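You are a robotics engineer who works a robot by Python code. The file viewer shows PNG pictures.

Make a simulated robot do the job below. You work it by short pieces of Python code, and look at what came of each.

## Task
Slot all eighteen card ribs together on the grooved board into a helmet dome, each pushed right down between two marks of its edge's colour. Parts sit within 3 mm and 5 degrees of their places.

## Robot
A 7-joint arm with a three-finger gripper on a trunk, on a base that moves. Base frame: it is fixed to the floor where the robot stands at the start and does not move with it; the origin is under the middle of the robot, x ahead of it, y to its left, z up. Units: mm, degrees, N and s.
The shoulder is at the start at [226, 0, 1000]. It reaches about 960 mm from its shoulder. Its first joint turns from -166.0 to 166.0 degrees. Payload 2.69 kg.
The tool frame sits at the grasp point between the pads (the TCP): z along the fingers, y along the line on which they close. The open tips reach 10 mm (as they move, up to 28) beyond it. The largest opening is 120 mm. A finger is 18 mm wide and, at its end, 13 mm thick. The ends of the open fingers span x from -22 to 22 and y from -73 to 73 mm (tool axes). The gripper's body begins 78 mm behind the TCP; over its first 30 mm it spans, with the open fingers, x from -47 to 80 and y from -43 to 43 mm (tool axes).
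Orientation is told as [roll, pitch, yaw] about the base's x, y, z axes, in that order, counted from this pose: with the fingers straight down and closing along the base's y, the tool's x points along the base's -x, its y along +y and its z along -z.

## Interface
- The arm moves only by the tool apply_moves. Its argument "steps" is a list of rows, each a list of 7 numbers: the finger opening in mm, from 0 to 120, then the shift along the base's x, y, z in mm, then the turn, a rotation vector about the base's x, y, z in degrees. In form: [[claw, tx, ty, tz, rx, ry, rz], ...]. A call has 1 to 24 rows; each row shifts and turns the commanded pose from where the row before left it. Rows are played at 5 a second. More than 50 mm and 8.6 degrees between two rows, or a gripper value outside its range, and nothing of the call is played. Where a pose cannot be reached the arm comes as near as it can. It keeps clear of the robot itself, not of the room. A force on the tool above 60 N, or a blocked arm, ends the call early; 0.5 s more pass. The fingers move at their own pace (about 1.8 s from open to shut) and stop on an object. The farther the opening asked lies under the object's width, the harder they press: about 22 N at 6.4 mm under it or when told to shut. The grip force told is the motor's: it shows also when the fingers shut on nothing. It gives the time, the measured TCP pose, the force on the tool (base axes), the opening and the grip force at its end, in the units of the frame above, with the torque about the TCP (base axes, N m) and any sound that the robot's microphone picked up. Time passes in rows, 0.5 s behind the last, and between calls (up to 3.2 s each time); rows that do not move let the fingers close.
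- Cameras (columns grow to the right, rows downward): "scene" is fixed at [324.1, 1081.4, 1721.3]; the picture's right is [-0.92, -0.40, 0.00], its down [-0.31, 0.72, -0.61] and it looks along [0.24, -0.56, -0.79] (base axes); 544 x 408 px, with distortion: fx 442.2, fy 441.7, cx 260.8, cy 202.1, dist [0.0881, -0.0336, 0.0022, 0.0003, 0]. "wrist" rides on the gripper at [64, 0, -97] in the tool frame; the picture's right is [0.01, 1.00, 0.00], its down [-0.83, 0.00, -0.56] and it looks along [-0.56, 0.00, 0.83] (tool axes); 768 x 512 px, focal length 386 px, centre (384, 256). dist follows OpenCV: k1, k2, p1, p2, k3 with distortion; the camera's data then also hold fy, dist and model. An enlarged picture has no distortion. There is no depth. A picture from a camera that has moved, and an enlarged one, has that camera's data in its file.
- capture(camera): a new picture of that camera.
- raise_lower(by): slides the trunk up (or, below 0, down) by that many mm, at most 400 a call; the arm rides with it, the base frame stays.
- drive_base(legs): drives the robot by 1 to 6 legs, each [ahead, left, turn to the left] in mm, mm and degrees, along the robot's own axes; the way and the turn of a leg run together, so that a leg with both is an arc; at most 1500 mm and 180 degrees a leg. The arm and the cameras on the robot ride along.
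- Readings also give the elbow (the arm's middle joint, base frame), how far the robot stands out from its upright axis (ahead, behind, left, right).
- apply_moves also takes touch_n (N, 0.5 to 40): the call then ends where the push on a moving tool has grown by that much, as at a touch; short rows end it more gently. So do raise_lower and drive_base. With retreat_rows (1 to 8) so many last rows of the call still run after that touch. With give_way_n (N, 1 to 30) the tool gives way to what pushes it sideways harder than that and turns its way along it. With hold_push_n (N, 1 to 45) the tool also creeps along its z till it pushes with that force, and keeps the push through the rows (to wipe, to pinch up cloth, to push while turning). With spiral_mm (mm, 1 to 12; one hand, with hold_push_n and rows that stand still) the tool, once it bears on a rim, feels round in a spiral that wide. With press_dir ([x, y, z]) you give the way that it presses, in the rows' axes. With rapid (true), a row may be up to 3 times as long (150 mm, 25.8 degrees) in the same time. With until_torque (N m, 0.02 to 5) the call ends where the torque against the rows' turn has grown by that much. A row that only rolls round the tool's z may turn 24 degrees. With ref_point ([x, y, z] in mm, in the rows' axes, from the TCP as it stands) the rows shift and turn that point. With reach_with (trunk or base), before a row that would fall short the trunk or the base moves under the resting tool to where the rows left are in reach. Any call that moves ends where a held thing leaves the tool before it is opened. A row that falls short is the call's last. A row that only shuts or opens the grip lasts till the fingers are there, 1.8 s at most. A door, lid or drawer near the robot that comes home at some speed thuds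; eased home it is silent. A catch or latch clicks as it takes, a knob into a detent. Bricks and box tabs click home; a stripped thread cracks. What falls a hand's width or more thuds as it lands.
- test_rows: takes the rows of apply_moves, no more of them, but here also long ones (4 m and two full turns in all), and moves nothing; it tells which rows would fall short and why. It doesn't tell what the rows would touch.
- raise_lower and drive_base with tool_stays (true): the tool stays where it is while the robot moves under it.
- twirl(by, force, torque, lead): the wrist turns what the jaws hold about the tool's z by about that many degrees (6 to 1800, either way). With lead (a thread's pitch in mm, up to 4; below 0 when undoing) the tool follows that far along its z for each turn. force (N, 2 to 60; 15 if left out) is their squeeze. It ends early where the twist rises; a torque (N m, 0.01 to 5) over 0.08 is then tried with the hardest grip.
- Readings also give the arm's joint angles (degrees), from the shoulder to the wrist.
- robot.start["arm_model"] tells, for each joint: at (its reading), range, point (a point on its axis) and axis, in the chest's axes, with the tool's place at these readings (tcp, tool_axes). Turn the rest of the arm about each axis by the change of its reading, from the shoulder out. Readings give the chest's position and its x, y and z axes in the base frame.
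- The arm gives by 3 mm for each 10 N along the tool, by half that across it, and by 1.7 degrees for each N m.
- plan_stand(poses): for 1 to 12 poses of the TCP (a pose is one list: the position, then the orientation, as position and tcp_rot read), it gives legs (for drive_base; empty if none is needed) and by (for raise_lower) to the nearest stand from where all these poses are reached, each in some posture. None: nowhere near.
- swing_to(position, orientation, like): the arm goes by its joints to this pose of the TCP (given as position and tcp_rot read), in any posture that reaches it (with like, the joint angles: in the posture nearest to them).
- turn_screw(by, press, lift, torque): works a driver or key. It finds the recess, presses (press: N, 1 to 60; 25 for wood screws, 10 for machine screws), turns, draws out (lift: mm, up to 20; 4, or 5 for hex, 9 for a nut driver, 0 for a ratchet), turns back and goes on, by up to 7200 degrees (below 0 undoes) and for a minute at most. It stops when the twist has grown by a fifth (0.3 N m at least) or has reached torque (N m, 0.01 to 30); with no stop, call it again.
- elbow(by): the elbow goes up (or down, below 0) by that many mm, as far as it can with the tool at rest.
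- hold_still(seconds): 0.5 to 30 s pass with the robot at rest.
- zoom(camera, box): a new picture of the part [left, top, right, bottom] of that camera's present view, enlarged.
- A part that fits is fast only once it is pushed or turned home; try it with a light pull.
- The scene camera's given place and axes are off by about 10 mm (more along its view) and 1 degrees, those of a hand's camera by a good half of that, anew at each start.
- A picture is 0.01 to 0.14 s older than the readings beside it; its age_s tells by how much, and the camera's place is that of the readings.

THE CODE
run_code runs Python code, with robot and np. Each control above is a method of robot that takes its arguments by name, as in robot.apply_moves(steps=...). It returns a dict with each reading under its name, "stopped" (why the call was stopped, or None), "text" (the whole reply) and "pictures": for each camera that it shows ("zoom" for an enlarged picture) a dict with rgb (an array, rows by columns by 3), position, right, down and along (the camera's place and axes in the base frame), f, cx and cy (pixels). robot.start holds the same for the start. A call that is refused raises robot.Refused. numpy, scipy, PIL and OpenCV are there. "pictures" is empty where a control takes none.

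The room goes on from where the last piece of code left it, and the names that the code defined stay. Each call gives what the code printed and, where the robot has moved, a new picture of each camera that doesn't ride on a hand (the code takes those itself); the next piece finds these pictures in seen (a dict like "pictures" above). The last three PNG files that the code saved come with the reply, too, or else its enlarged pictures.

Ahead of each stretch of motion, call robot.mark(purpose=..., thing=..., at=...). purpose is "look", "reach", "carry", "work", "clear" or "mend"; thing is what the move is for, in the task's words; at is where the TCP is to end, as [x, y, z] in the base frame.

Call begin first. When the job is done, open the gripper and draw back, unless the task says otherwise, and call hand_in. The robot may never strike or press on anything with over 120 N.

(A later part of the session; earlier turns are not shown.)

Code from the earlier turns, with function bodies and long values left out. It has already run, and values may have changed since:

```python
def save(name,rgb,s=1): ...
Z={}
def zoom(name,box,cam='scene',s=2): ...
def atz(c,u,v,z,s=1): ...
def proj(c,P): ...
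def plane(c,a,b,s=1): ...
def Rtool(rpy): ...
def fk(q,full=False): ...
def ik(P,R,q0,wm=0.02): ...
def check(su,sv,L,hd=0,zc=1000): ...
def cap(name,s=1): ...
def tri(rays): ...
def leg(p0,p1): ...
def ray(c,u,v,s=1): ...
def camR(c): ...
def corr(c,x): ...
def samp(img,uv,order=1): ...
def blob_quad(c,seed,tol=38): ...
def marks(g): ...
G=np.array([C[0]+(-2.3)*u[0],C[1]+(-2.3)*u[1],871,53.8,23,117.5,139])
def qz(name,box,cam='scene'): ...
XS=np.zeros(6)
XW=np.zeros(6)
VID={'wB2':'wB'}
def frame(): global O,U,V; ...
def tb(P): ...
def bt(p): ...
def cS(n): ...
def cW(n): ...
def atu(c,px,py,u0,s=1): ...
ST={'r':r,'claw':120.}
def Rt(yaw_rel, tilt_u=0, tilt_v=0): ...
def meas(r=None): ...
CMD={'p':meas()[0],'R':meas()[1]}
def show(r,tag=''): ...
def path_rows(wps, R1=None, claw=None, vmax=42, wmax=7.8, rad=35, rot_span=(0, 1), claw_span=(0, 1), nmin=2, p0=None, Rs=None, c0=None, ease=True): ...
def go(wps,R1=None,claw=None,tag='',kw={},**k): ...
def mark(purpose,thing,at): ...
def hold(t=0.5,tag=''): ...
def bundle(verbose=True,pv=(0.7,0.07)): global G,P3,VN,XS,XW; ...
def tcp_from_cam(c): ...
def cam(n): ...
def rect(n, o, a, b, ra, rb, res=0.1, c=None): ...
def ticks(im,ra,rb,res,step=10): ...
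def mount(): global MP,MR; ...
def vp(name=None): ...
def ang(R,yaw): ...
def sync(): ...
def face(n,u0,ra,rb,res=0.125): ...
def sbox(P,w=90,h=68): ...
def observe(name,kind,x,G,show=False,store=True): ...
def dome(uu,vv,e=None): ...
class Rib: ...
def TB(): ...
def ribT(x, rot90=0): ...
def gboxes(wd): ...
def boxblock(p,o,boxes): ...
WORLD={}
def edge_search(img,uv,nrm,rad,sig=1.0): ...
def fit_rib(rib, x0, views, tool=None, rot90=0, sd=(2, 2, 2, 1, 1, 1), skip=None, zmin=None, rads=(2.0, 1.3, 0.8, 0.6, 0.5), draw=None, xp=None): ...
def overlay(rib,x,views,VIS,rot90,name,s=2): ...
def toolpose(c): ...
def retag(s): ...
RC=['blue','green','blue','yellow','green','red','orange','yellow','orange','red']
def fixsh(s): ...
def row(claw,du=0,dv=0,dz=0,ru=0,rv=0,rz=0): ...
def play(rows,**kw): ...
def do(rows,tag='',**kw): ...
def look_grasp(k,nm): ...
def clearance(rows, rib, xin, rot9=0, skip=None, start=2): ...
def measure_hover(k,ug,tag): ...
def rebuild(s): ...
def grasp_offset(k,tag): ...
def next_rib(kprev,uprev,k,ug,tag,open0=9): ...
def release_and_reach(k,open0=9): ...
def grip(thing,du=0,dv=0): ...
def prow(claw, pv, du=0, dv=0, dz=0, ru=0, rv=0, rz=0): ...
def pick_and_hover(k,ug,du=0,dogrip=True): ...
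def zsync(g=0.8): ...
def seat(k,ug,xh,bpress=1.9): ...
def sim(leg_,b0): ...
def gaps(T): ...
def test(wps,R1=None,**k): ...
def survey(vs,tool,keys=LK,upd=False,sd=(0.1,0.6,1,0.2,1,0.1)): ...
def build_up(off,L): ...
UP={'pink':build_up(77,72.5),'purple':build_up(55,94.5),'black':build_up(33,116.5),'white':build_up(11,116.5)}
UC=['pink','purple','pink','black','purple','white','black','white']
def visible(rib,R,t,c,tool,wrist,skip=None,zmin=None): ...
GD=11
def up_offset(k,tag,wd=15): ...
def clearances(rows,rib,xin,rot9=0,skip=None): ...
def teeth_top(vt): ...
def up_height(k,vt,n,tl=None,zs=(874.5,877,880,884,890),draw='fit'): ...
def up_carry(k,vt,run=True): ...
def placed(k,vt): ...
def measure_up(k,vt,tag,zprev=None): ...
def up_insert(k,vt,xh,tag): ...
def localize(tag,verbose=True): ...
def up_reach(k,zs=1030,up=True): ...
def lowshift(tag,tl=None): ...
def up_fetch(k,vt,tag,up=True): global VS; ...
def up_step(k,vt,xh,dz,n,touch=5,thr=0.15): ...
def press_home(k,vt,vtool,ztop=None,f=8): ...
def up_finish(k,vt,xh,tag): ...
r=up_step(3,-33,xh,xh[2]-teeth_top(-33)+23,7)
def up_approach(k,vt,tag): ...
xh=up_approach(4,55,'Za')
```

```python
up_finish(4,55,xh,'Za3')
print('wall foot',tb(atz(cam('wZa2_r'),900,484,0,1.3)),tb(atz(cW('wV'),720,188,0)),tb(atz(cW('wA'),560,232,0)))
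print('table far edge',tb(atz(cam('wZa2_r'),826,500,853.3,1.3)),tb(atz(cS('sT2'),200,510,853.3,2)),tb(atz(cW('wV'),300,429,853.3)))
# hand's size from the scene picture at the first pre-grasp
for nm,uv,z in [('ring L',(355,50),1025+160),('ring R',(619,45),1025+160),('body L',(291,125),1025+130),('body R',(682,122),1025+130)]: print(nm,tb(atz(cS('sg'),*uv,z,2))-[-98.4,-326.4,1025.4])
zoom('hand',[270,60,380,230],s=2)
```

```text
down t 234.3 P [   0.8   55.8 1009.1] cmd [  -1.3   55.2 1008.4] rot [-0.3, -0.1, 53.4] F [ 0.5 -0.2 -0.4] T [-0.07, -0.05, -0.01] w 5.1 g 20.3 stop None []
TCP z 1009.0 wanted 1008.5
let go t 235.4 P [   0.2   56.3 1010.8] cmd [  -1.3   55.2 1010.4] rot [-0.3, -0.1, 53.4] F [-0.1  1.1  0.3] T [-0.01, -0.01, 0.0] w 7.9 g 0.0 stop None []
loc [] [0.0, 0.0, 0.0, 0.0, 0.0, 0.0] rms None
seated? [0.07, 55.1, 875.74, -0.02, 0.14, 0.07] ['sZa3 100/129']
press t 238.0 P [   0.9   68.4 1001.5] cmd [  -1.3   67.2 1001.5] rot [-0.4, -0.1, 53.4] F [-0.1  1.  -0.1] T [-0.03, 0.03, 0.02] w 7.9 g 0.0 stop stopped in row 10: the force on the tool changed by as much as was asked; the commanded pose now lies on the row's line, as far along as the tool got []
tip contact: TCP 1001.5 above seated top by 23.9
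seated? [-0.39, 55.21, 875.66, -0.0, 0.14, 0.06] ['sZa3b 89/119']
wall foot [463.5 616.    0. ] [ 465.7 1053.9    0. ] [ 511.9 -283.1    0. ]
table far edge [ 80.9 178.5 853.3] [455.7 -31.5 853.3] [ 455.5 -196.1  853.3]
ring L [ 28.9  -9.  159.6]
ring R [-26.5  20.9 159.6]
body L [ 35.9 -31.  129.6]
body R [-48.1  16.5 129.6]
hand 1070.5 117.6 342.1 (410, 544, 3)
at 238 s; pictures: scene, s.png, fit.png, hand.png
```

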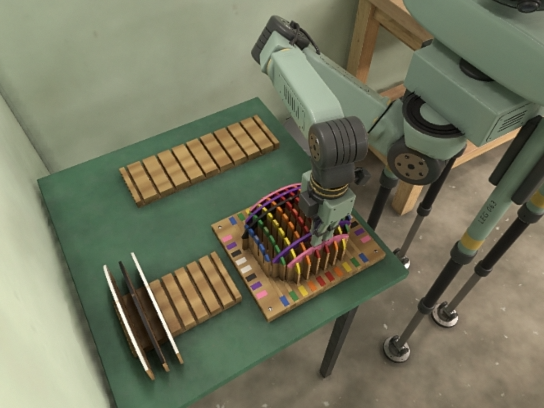

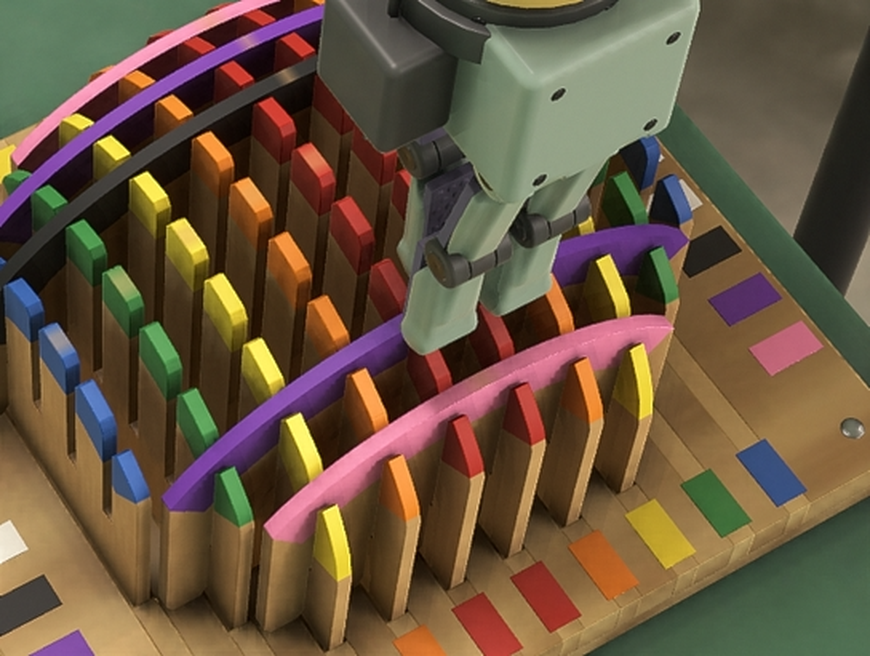

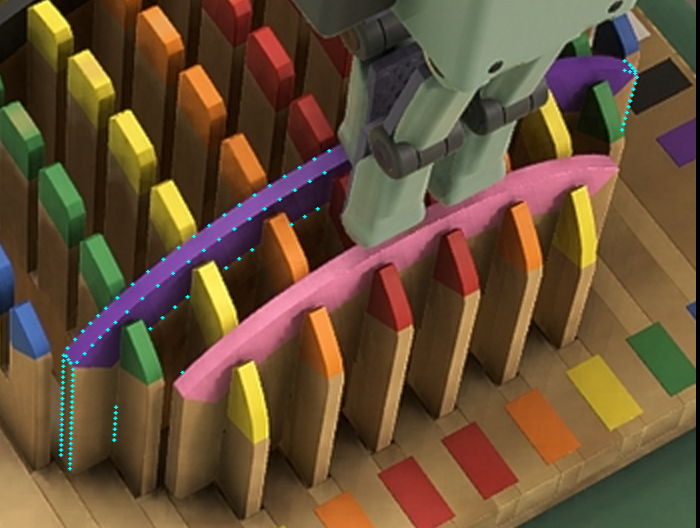

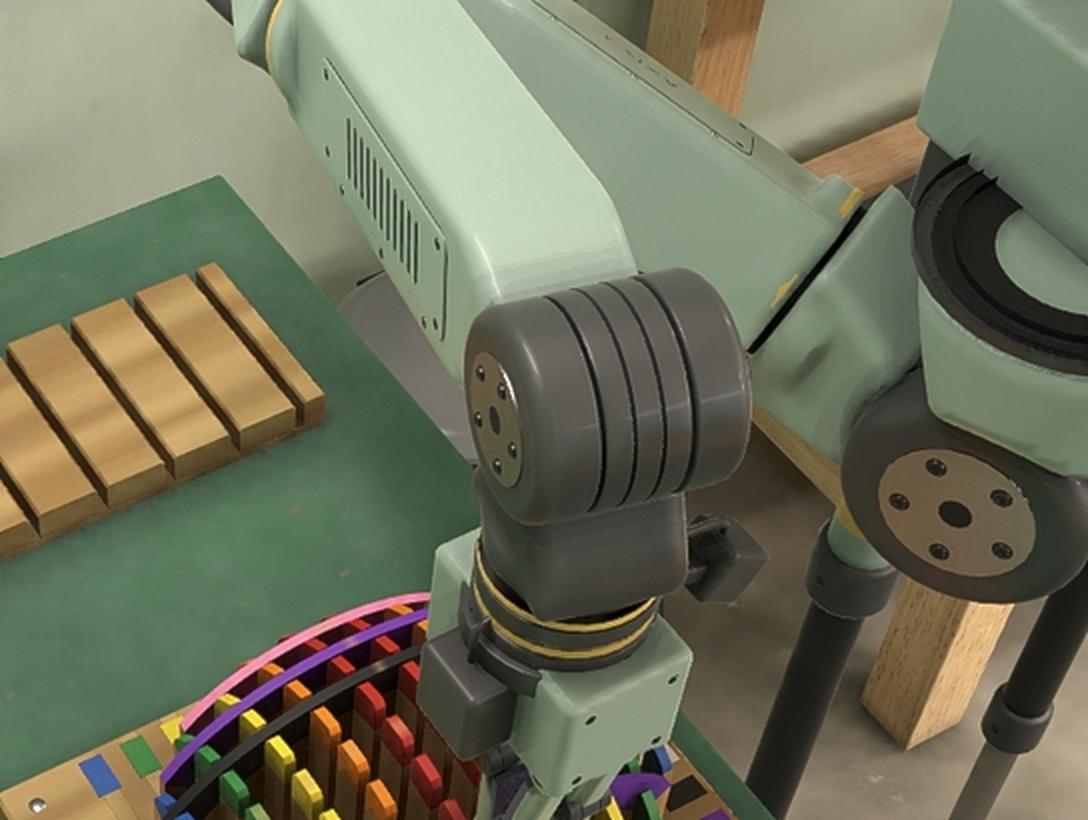

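```python
xh=up_approach(5,-11,'Zb')
```

```text
up t 238.8 P [  -0.2   68.2 1013.2] cmd [  -1.3   67.2 1013.5] rot [-0.3, -0.1, 53.4] F [ 0.3 -0.4  0.2] T [0.03, 0.02, -0.03] w 7.9 g 0.1 stop None []
at grasp t 242.5 P [326.5   0.4 984.8] cmd [324.4  -0.3 983.8] rot [0.1, 0.5, -36.8] F [ 0.3  0.8 -0.1] T [-0.02, 0.03, -0.02] w 14.6 g 0.0 stop None []
[604.1, 472.1, 1155.9] [38.5, 110.2, -88.6, 68.4, -71.2, 98.4, -58.4]
[[-99.66, -77.83, -55.07, -33.05, -11.27, 10.93, 32.9, 55.18, 77.17, 99.19], [0.6, 0.24, 0.01, 0.1, 0.13, 0.08, 0.13, 0.22, 0.22, 0.3], [0.58, 0.49, 0.04, 0.05, 0.09, 0.06, 0.03, -0.08, 0.01, 0.03]]
lower ribs v 0.11
rib [323.6  -0.  859.7  -0.    0.7  -0.1] ['wZbg 54/55'] tool [326.1  -1.4 983.7] [0.3, 0.05, -0.08] off u -1.23
grip t 243.7 P [327.8   1.  984.5] cmd [323.6  -0.3 983.8] rot [0.1, 0.5, -36.8] F [ 0.4 -0.7  0.7] T [-0.01, -0.02, -0.01] w 5.2 g 20.3 stop None []
(np.float64(50.000000000000114), 130, 0.5, (0.15, 0.85)) 18 rows; gaps [28, 28, 29, 35, 45, 53, 60, 63, 39, 25, 18, 14, 13, 13, 13, 13, 12, 8] umax 325
hover t 247.8 P [   1.8  -10.7 1120. ] cmd [  -1.2  -11.8 1119.3] rot [-0.4, 0.2, 53.3] F [-0.9  0.1 -0.1] T [-0.02, 0.01, 0.01] w 5.2 g 20.9 stop None []
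[584.4, 250.1, 1195.7] [76.2, 113.7, -45.7, 118.0, -45.0, 112.5, -119.2]
loc [9] [0.18, -0.62, -0.03, 0.06, 0.02, 0.02] rms 0.03
tool [   0.83  -10.38 1120.56] [-0.28  0.37 -0.1 ] cmd [  -1.2   -11.8  1119.25] pred [ -0.37 -10.74 996.25   0.02   0.37  -0.1 ]
scene [  2.27 -10.04 996.25  -0.29  -0.34   0.17] ['sZb 345/417']
mismatch at top -1.37 -> [  1.47 -11.1  994.55  -0.29  -0.34   0.17]
down t 249.6 P [   1.2  -10.8 1091.6] cmd [  -1.9  -12.2 1090.8] rot [0.4, 0.4, 53.0] F [ 0.1  0.1 -0.4] T [-0.02, -0.03, 0.0] w 5.2 g 20.5 stop None []
loc [2, 9] [0.8, 0.31, 0.35, -0.06, 0.02, 0.08] rms 0.03
tool [  -0.59  -10.29 1091.4 ] [ 0.4   0.36 -0.19] cmd [  -1.93  -12.24 1090.83] pred [ -1.78  -9.17 967.08   0.7    0.36  -0.19]
scene [  0.28  -9.46 967.09   0.3    0.03  -0.01] ['sZb2 286/363']
mismatch at top -0.54 -> [ -0.03  -9.88 966.4    0.3    0.03  -0.01]
at 250 s; pictures: scene, wZbg.png, fit.png, r.png
```

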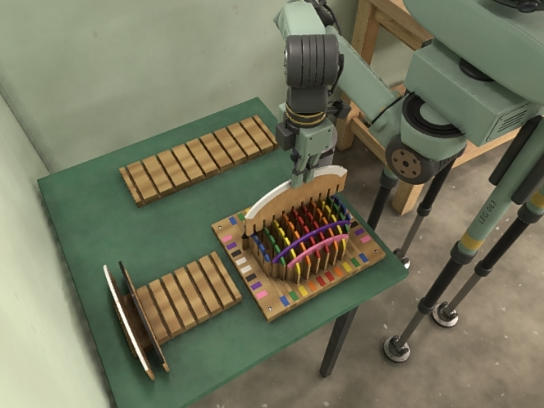

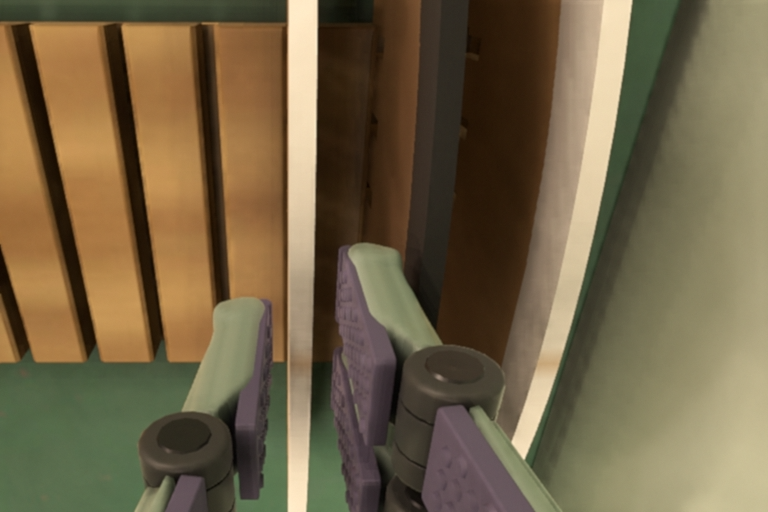

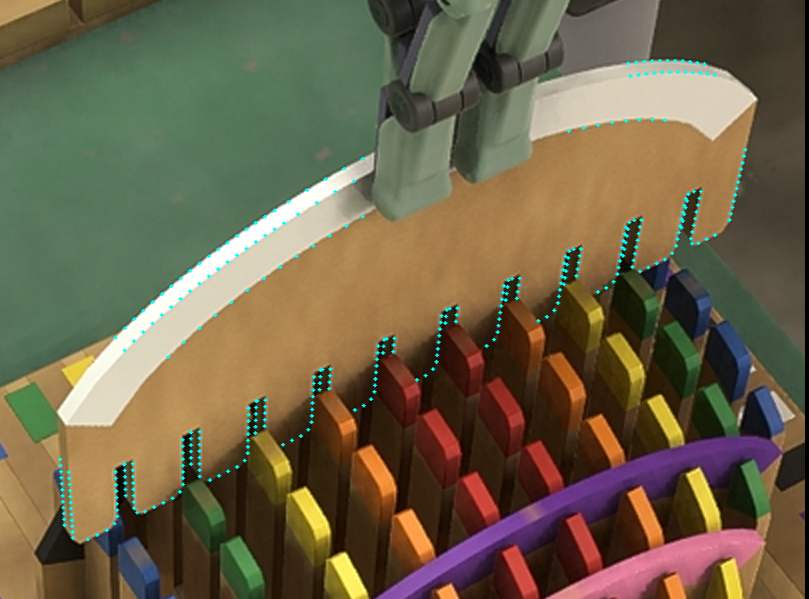

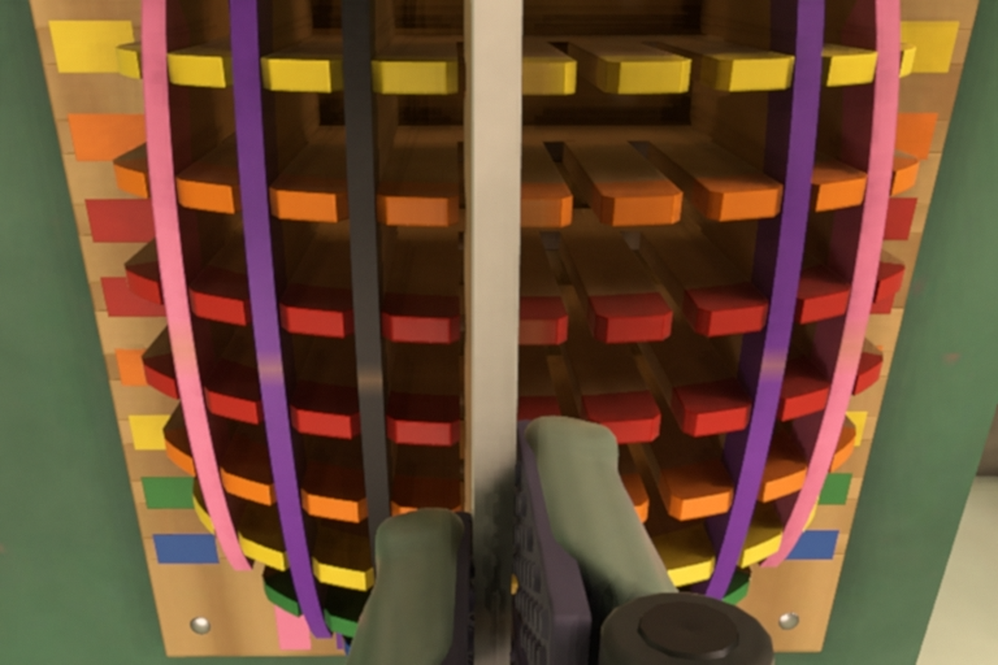

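```python
up_finish(5,-11,xh,'Zb3')
xh=up_approach(6,33,'Zc')
```

```text
down t 253.5 P [   0.9  -12.1 1014.4] cmd [  -1.9  -12.6 1014.1] rot [-0.2, 0.7, 53.1] F [ 0.5  0.2 -0.3] T [0.0, 0.03, 0.01] w 5.2 g 20.3 stop None []
TCP z 1013.9 wanted 1014.0
let go t 254.5 P [   0.5  -11.5 1016.2] cmd [  -1.9  -12.6 1016.1] rot [-0.2, 0.7, 53.1] F [0.7 0.3 0. ] T [0.01, 0.01, -0.02] w 8.0 g 0.1 stop None []
loc [] [0.0, 0.0, 0.0, 0.0, 0.0, 0.0] rms None
seated? [0.03, -10.9, 875.34, 0.01, -0.08, 0.02] ['sZb3 93/115']
press t 256.7 P [  -0.3  -20.9 1013. ] cmd [  -1.9  -22.2 1012.7] rot [-0.2, 0.7, 53.1] F [-0.5  0.   1.1] T [0.01, -0.01, 0.01] w 8.0 g 0.1 stop stopped in row 8: the force on the tool changed by as much as was asked; the commanded pose now lies on the row's line, as far along as the tool got []
tip contact: TCP 1012.6 above seated top by 23.5
seated? [0.14, -10.79, 875.54, 0.0, -0.56, 0.22] ['sZb3b 111/139']
up t 257.6 P [   0.4  -20.3 1023.6] cmd [  -1.9  -22.2 1024.7] rot [-0.2, 0.7, 53.1] F [0.6 0.4 0.6] T [0.02, 0.03, 0.04] w 8.0 g 0.2 stop None []
at grasp t 261.3 P [354.6   1.5 981.7] cmd [352.4  -0.3 980.2] rot [-0.2, 0.3, -36.6] F [-0.2  0.3 -1. ] T [-0.03, 0.01, -0.01] w 15.2 g 0.0 stop None []
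[588.2, 502.4, 1149.9] [33.0, 110.0, -91.5, 59.0, -71.8, 98.9, -63.0]
[[-97.53, -77.39, -55.09, -33.16, -11.33, 10.65, 32.74, 55.0, 76.89, 98.97], [-0.04, -0.26, -0.18, -0.3, -0.39, -0.47, -0.36, -0.34, -0.37, -0.24], [-0.9, 0.15, 0.02, 0.04, 0.07, 0.09, 0.06, -0.06, 0.01, -0.0]]
lower ribs v -0.35
rib [353.7   0.  859.7   0.   -0.5   0.1] ['wZcg 61/63'] tool [353.6   0.3 981.9] [0.33, 0.03, 0.09] off u -0.81
grip t 262.5 P [353.5   2.2 982.9] cmd [352.   -0.3 980.2] rot [-0.1, 0.3, -36.6] F [ 1.1 -0.3  0.7] T [0.02, -0.05, -0.01] w 5.4 g 20.6 stop None []
(np.float64(50.0), 90, 0.5, (0.15, 0.85)) 18 rows; gaps [28, 28, 29, 38, 52, 61, 70, 75, 46, 27, 15, 12, 12, 13, 14, 15, 13, 7] umax 353
hover t 266.5 P [  -0.4   34.4 1114. ] cmd [  -1.2   32.2 1112.8] rot [-0.3, 0.0, 53.2] F [-0.2 -0.8 -0.9] T [-0.02, 0.02, -0.01] w 5.4 g 20.7 stop None []
[608.9, 304.5, 1185.2] [66.2, 111.8, -45.0, 119.3, -45.6, 113.2, -108.4]
loc [19] [0.28, -0.19, -0.08, 0.02, 0.03, -0.0] rms 0.02
tool [  -0.4    33.9  1114.88] [-0.11  0.07 -0.09] cmd [  -1.2    32.2  1112.76] pred [ -0.95  33.9  992.64   0.19   0.07  -0.09]
scene [  2.8   35.72 992.63   0.18  -0.53   0.28] ['sZc 319/403']
mismatch at top -1.93 -> [  1.6   34.3  990.07   0.18  -0.53   0.28]
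down t 268.3 P [   0.9   32.6 1086.3] cmd [  -1.7   31.  1086. ] rot [-0.4, 0.6, 53.2] F [ 0.1 -0.3 -0.1] T [0.0, 0.01, -0.01] w 5.4 g 20.9 stop None []
loc [19] [1.49, -0.32, -0.23, 0.03, 0.1, 0.0] rms 0.08
tool [  -0.15   32.74 1086.41] [-0.28  0.73 -0.1 ] cmd [  -1.66   31.03 1085.98] pred [ -2.11  32.38 964.16   0.02   0.73  -0.1 ]
scene [  0.41  32.91 964.16  -0.01   0.4    0.12] ['sZc2 287/368']
mismatch at top -0.68 -> [ -0.    32.42 963.24  -0.01   0.4    0.12]
at 268 s; pictures: scene, wZcg.png, fit.png, r.png
```

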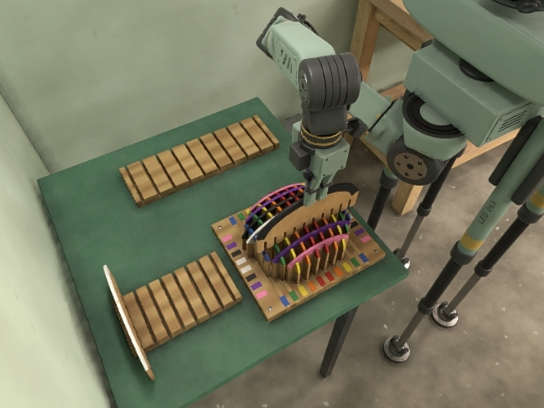

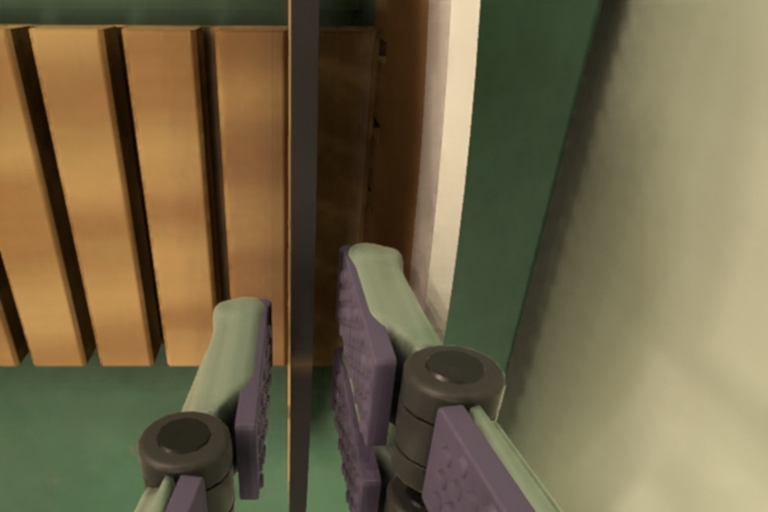

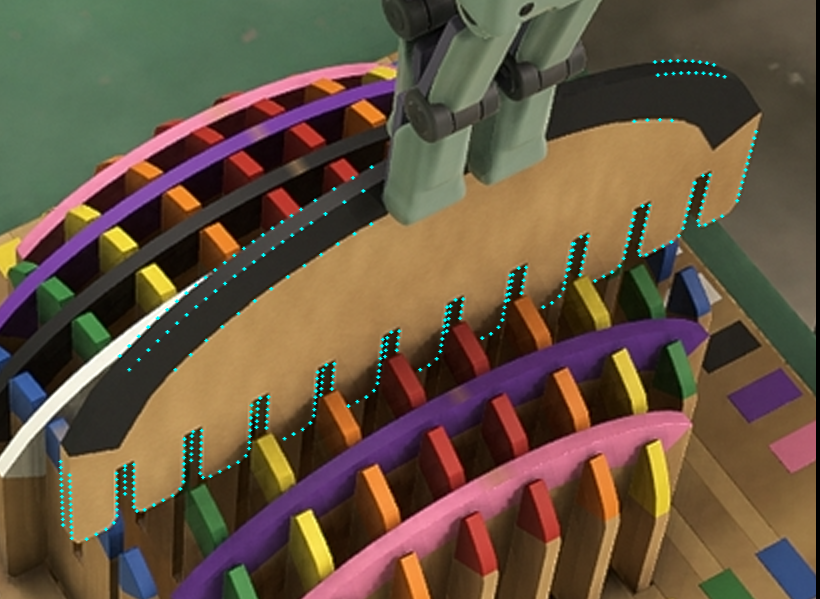

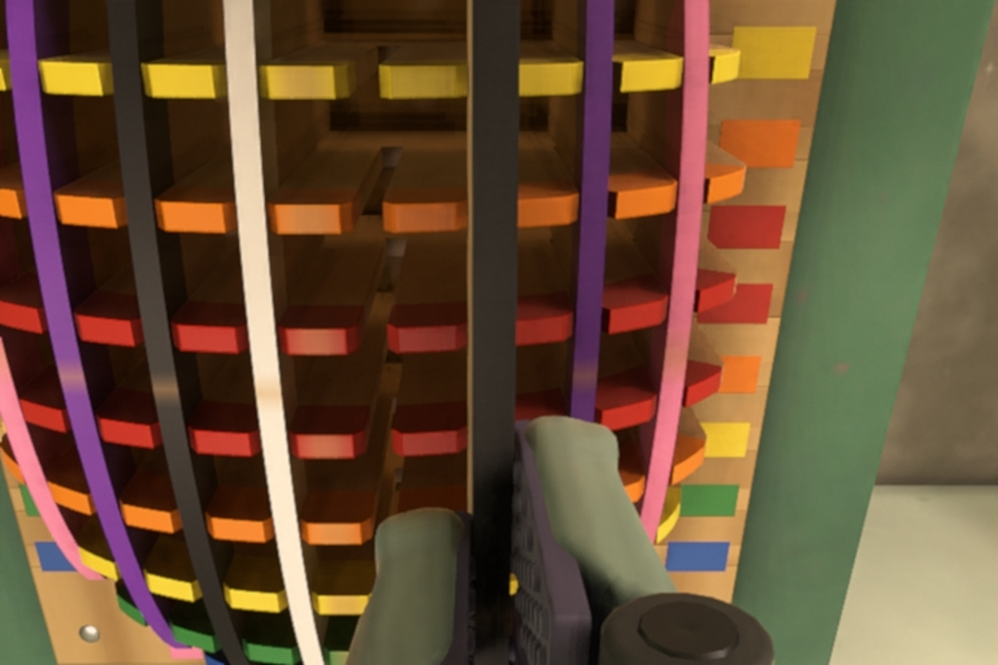

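```python
up_finish(6,33,xh,'Zc3')
p=tb(CMD['p']);rib,x,_=WORLD['U7'];tgt=np.array([x[0]-1.2,-0.3,x[2]+rib.H+GD-0.5])
rows=path_rows([bt(w_) for w_ in [[p[0],p[1],1032],[tgt[0],tgt[1],tgt[2]+50],tgt]],Rt(-90,0.1),15,vmax=42,wmax=8.4,rad=[14,22],rot_span=(0.03,0.80));print(robot.test_rows(steps=[[float(a) for a in q] for q in rows[:24]])['text'])
```

```text
down t 271.9 P [  -1.1   33.9 1014.7] cmd [  -2.5   31.4 1013.5] rot [-0.3, 0.0, 53.1] F [0.1 0.3 0.4] T [-0.01, 0.02, 0.01] w 5.4 g 20.4 stop None []
TCP z 1014.7 wanted 1013.0
let go t 272.9 P [  -0.1   33.  1017. ] cmd [  -2.5   31.4 1015.5] rot [-0.2, 0.0, 53.1] F [-0.2 -0.1 -0.6] T [0.01, -0.02, 0.03] w 8.2 g 0.0 stop None []
loc [] [0.0, 0.0, 0.0, 0.0, 0.0, 0.0] rms None
seated? [0.1, 33.1, 875.52, 0.01, -0.28, 0.22] ['sZc3 79/112']
press t 275.4 P [   0.6   44.  1010.6] cmd [  -2.5   42.5 1010.4] rot [-0.3, 0.0, 53.1] F [ 0.2 -0.5  0.4] T [-0.03, -0.01, -0.02] w 8.2 g 0.1 stop stopped in row 10: the force on the tool changed by as much as was asked; the commanded pose now lies on the row's line, as far along as the tool got []
tip contact: TCP 1010.3 above seated top by 24.8
seated? [-0.03, 32.75, 874.97, 0.0, -0.51, 0.34] ['sZc3b 75/102']
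every row is in reach
at 275 s; pictures: scene, s.png, fit.png
```

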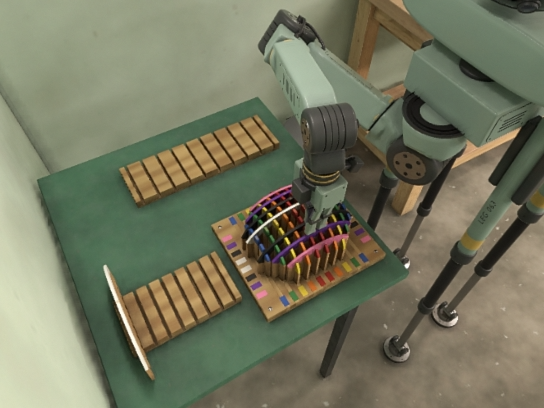

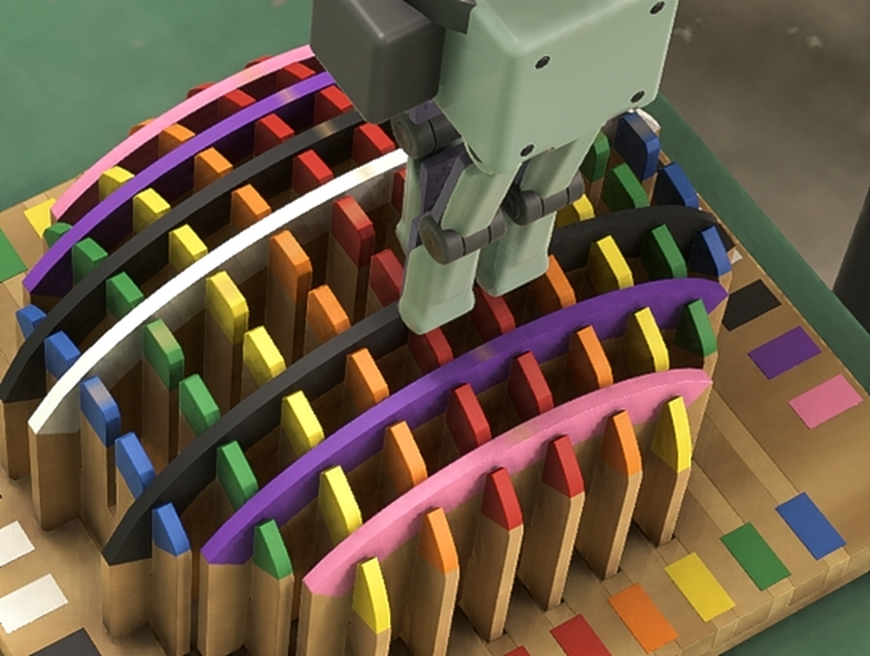

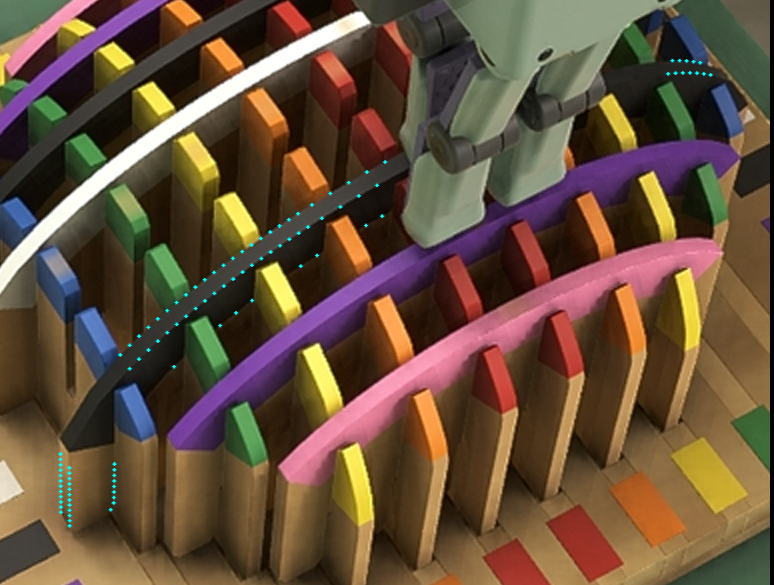

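```python
UBIAS=np.array([-1.8,-1.2])
xh=up_approach(7,11,'Zd')
```

```text
up t 276.3 P [  -0.4   43.7 1022.3] cmd [  -2.5   42.5 1022.4] rot [-0.2, -0.1, 53.1] F [-0.4  0.1 -0.1] T [-0.0, -0.01, -0.02] w 8.2 g 0.1 stop None []
at grasp t 280.1 P [382.4   2.7 984.9] cmd [380.4  -0.3 983.8] rot [-0.4, -0.1, -36.7] F [-0.3 -0.2  0.4] T [-0.02, -0.01, -0.02] w 14.8 g 0.0 stop None []
[569.3, 537.0, 1147.8] [26.2, 109.7, -95.2, 46.7, -72.1, 100.0, -68.9]
[[-97.82, -77.46, -55.05, -33.2, -11.26, 10.68, 32.81, 54.9, 76.89, 99.01], [-0.1, -0.14, -0.1, -0.17, -0.16, -0.17, -0.08, -0.11, -0.01, 0.28], [-0.63, 0.26, -0.0, 0.07, 0.07, 0.1, 0.06, 0.04, 0.04, 0.05]]
lower ribs v -0.13
rib [378.8  -0.  859.7   0.    0.9   0.1] ['wZdg 46/55'] tool [380.8   0.7 983.5] [-0.19, 0.39, 0.09] off u -0.36
grip t 281.3 P [382.4   2.6 984.8] cmd [380.4  -0.3 983.8] rot [0.1, 0.3, -36.7] F [ 0.7 -0.1 -0.2] T [-0.03, 0.03, -0.02] w 5.3 g 21.0 stop None []
(np.float64(50.000000000000114), 130, 0.5, (0.15, 0.85)) 18 rows; gaps [265, 264, 256, 229, 194, 157, 122, 88, 56, 34, 22, 17, 14, 13, 13, 13, 12, 7] umax 381
hover t 285.3 P [  -1.5   11.3 1121.6] cmd [  -1.8    9.8 1119.3] rot [-0.5, 0.0, 53.0] F [ 0.1 -0.4 -0.5] T [-0.01, -0.03, 0.04] w 5.3 g 20.6 stop None []
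[599.5, 279.2, 1188.3] [70.7, 112.2, -44.1, 118.5, -45.1, 114.2, -112.6]
loc [19] [0.72, 0.36, -0.12, -0.03, 0.07, 0.02] rms 0.02
tool [  -2.3    10.59 1121.48] [-0.45 -0.06 -0.14] cmd [  -1.8     9.8  1119.25] pred [ -2.57   9.86 997.46  -0.15  -0.06  -0.14]
scene [  0.06  10.21 997.46  -0.42  -0.52  -0.02] ['sZd 339/403']
mismatch at top -0.95 -> [ -0.52   9.49 996.25  -0.42  -0.52  -0.02]
down t 287.0 P [   1.    12.  1090.7] cmd [  -0.2   10.3 1089.1] rot [-0.1, 0.3, 52.9] F [ 0.4 -0.7 -1.3] T [0.0, 0.0, 0.01] w 5.3 g 20.5 stop None []
loc [] [0.0, 0.0, 0.0, 0.0, 0.0, 0.0] rms None
tool [  -0.2    12.48 1089.96] [-0.18  0.31 -0.18] cmd [  -0.15   10.3  1089.12] pred [ -1.27  12.34 965.94   0.12   0.31  -0.18]
scene [  1.02  11.96 965.94  -0.21   0.1   -0.11] ['sZd2 286/346']
mismatch at top -0.33 -> [  0.83  11.72 965.51  -0.21   0.1   -0.11]
at 287 s; pictures: scene, wZdg.png, fit.png, r.png
```

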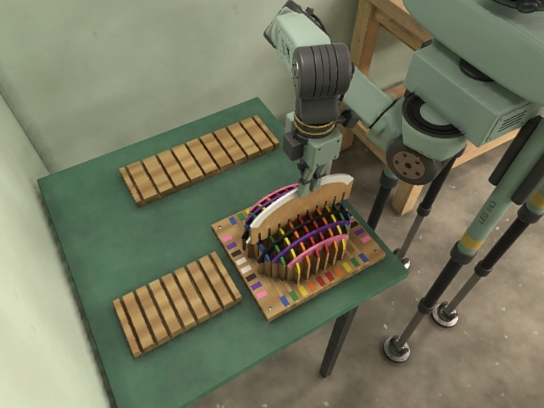

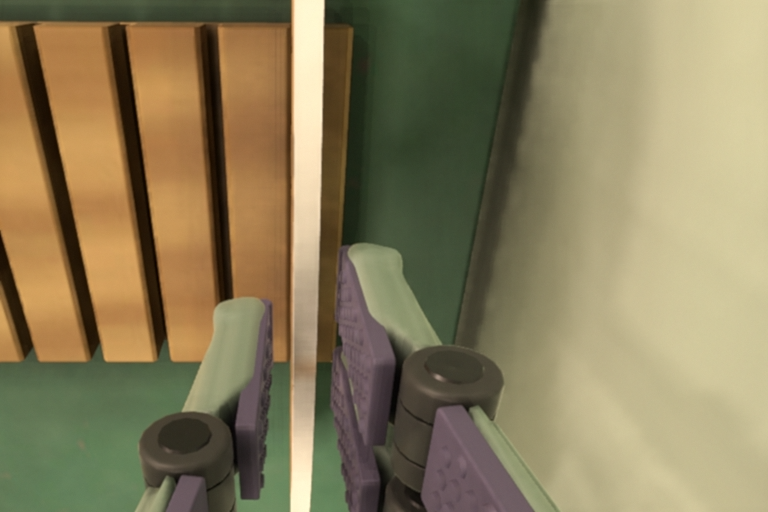

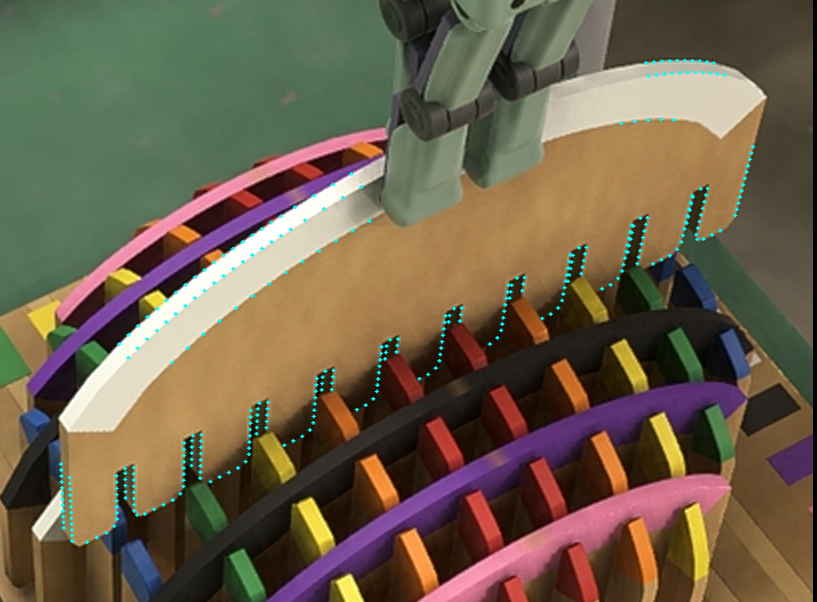

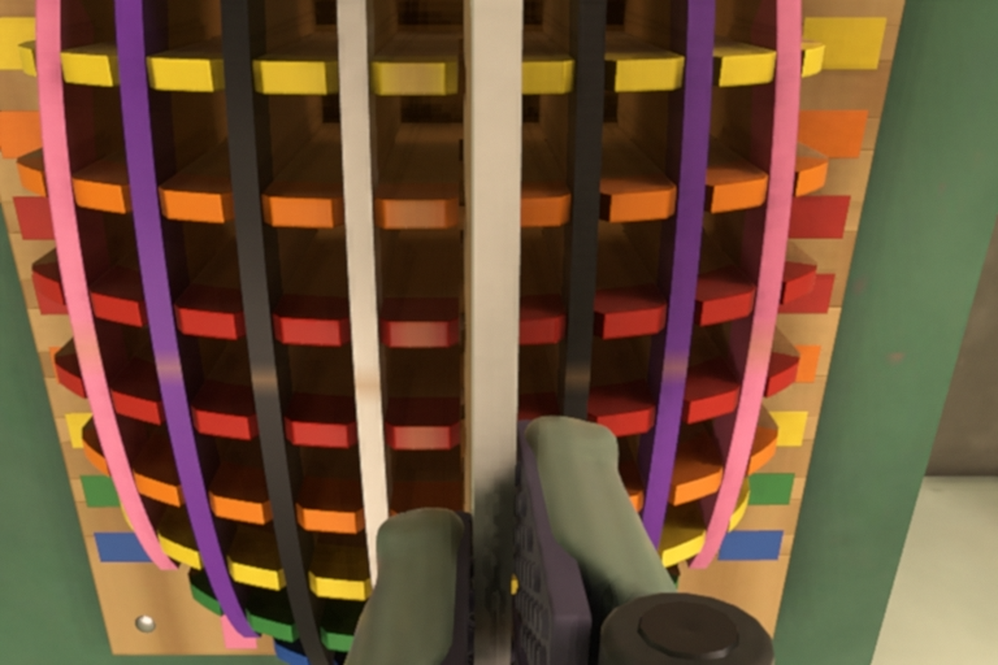

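```python
up_finish(7,11,xh,'Zd3')
```

```text
down t 290.9 P [   2.     9.6 1016. ] cmd [  -1.     9.  1013.6] rot [0.4, 0.7, 53.2] F [-0.3  0.3  0. ] T [0.0, 0.0, 0.02] w 5.3 g 20.0 stop None []
TCP z 1014.0 wanted 1014.0
let go t 291.8 P [   0.6   10.8 1016.7] cmd [  -1.     9.  1015.6] rot [0.4, 0.6, 53.2] F [ 0.2 -0.8 -0.7] T [-0.0, 0.02, 0.0] w 8.2 g 0.0 stop None []
loc [] [0.0, 0.0, 0.0, 0.0, 0.0, 0.0] rms None
seated? [0.01, 11.1, 874.83, -0.01, 0.08, 0.05] ['sZd3 94/104']
press t 294.1 P [  -0.7   24.6 1013.3] cmd [  -1.    21.1 1013.1] rot [0.4, 0.7, 53.2] F [ 0.2 -0.7 -0.3] T [-0.04, 0.01, 0.0] w 8.2 g 0.0 stop stopped in row 9: the force on the tool changed by as much as was asked; the commanded pose now lies on the row's line, as far along as the tool got []
tip contact: TCP 1013.0 above seated top by 23.9
seated? [-0.03, 10.97, 874.64, -0.01, -0.18, 0.23] ['sZd3b 86/94']
at 294 s; pictures: scene, s.png, fit.png
```

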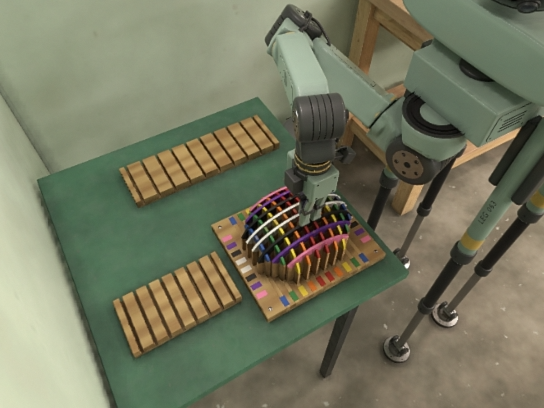

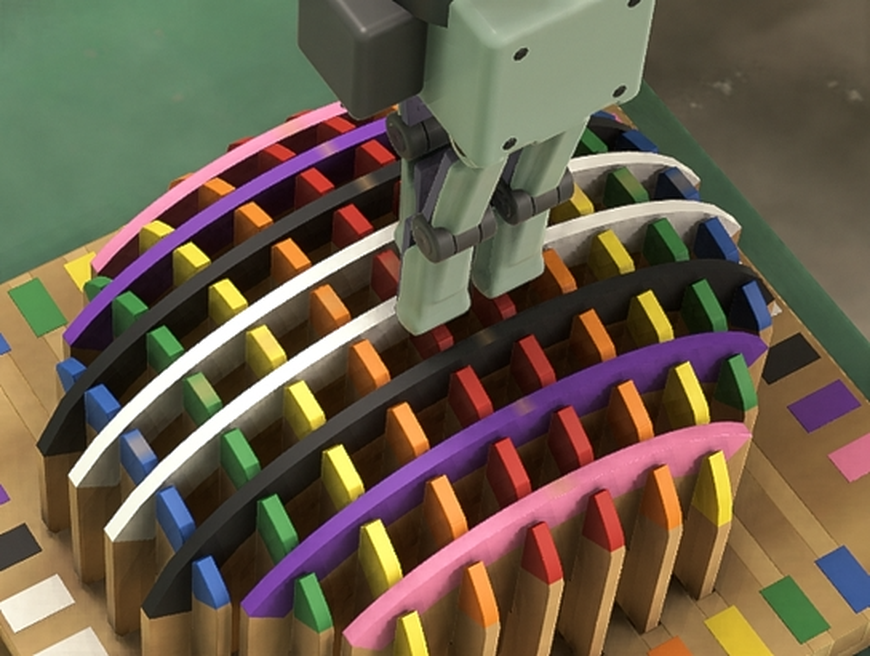

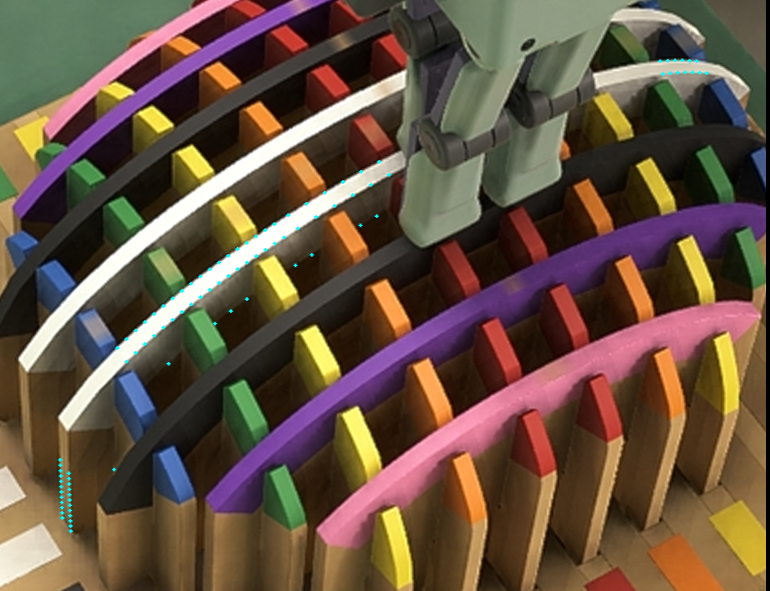

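```python
p=tb(CMD['p']);tgt=[20,-175,1095]
rows=path_rows([bt(w_) for w_ in [[p[0],p[1],1075],tgt]],Rt(0),120,vmax=40,rad=[30],claw_span=(0.3,1.0))
t=robot.test_rows(steps=[[float(a) for a in q] for q in rows])['text'];print(t);assert 'every row' in t
mark('clear','finished helmet dome',tgt);r=do(rows,'clear');r=hold(1.5)
zoom('sEnd',[208,165,388,322],s=2.2);qz('sE1',[235,180,325,265]);qz('sE2',[275,175,365,260]);qz('sE3',[240,215,330,295]);qz('sE4',[275,205,365,285])
tl=localize('End');qz('wE9',[380,0,768,330],'wrist');VID['wE9']='wEnd';save('r.png',Z['wE9']['rgb'],1.3)
vs=[(n,cam(n)) for n in('sE1','sE2','sE3','sE4')]
for k in sorted(WORLD,key=lambda k:(k[0],WORLD[k][1][0],WORLD[k][1][1])):
    rb,x,r9=WORLD[k];x=x.copy()
    if k[0]=='U': x[1]=round(x[1]/11)*11;x[2]=875.5
    f=fit_rib(rb,x,vs,None,rot90=r9,sd=(0.1,0.2,2,0.2,0.2,0.1) if k[0]=='L' else (0.1,0.03,2,0.03,0.5,0.05),rads=(1.6,1.2,.8,.6,.5),zmin=877,skip=k)
    print(k,(RC if k[0]=='L' else UC)[int(k[1])],np.round(f[0],1).tolist())
# board and racks unmoved?
o=observe('sEnd','s',XS,G,store=False);print('marks shift',np.round(np.abs([atz(cS('sEnd'),*q[3],G[2])-marks(G)[q[2]] for q in o]).max(0),2).tolist(),len(o))
```

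```text
every row is in reach
clear t 296.4 P [  20.6 -174.4 1092.9] cmd [  20. -175. 1095.] rot [-0.2, -0.1, 53.1] F [-0.2 -0.4 -0.5] T [0.01, 0.02, 0.01] w 119.9 g 0.1 stop None []
 t 297.9 P [  20.7 -174.6 1092.6] cmd [  20. -175. 1095.] rot [-0.3, -0.1, 53.1] F [0.5 0.1 0.5] T [0.01, 0.02, -0.01] w 119.9 g 0.0 stop None []
sEnd 1160.2 175.4 97.3 (410, 544, 3)
loc [3, 4, 5, 6, 7, 8, 9, 28, 29] [1.26, -0.05, -0.2, -0.03, 0.06, 0.05] rms 0.06
L0 blue [-99.0, 0.4, 861.2, -0.0, -0.0, 0.2]
L1 green [-77.8, 0.1, 860.9, 0.2, 0.3, 0.0]
L3 yellow [-56.3, -0.9, 860.2, -0.2, 0.3, 0.1]
L6 orange [-33.1, 0.3, 861.8, -0.0, 0.1, 0.0]
L5 red [-11.4, 0.1, 861.4, 0.1, 0.1, 0.0]
L9 red [9.8, -0.9, 860.4, -0.1, 0.3, 0.1]
L8 orange [32.9, 0.2, 862.1, -0.2, 0.1, 0.1]
L7 yellow [54.9, 0.1, 861.7, -0.1, 0.0, 0.0]
L4 green [76.7, 0.0, 861.5, 0.0, 0.1, -0.0]
L2 blue [98.9, 0.2, 861.9, -0.2, 0.1, -0.0]
U0 pink [0.0, -77.0, 876.8, -0.4, 0.1, -0.1]
U1 purple [0.1, -55.0, 875.5, 0.0, 0.0, 0.0]
U3 black [0.4, -33.0, 875.1, 0.1, -0.3, 0.2]
U5 white [0.5, -11.0, 875.4, 0.0, -0.4, 0.1]
U7 white [0.0, 11.0, 875.7, -0.3, -0.3, 0.1]
U6 black [0.3, 33.0, 875.6, 0.0, -0.6, 0.2]
U4 purple [0.2, 55.0, 875.8, -0.0, 0.1, 0.0]
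U2 pink [0.0, 76.5, 876.2, -0.4, 0.0, -0.1]
marks shift [0.26, 0.32, 0.0] 13
at 298 s; pictures: scene, sEnd.png, r.png
```

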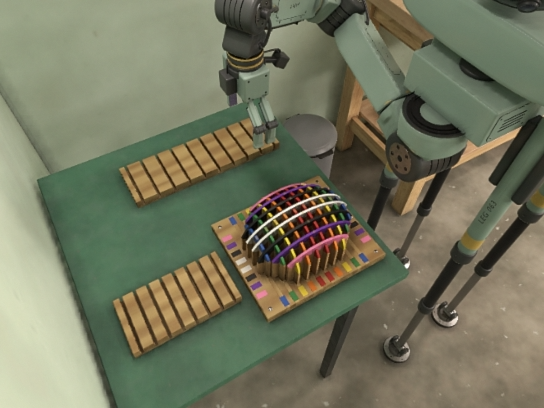

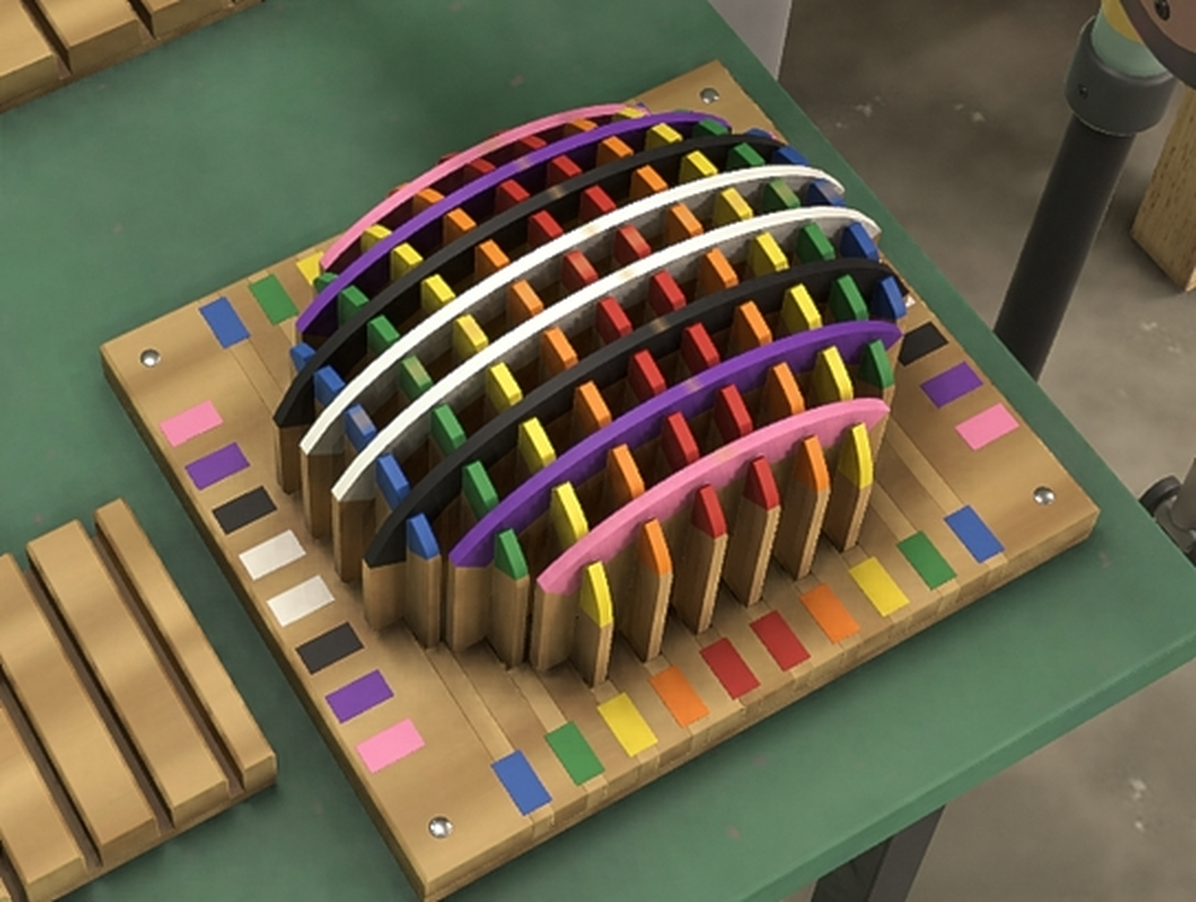

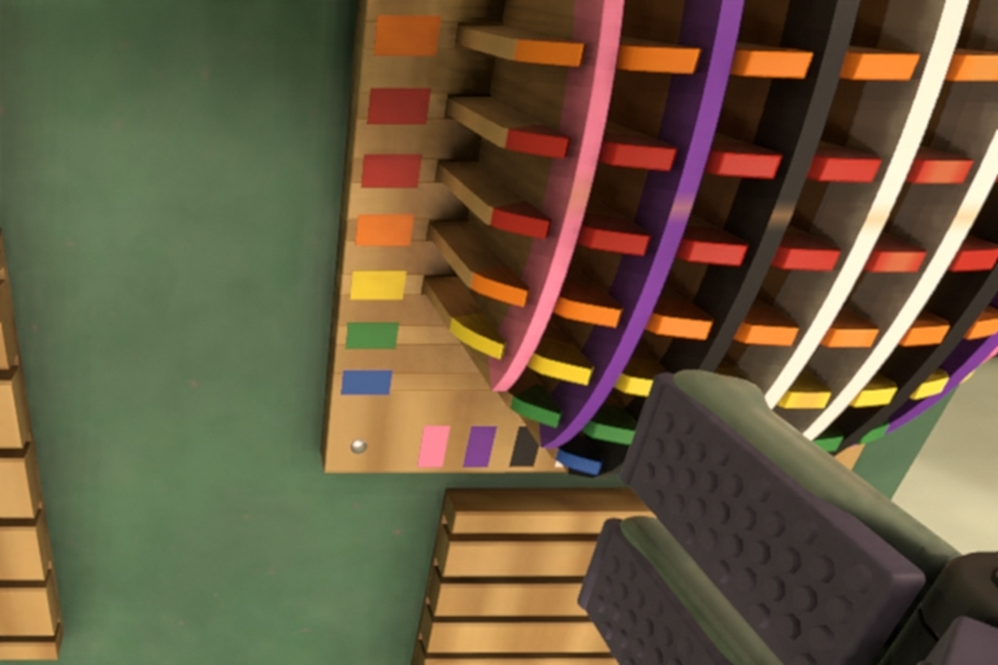

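Request:
hand_in()

```text
Handed in.
```

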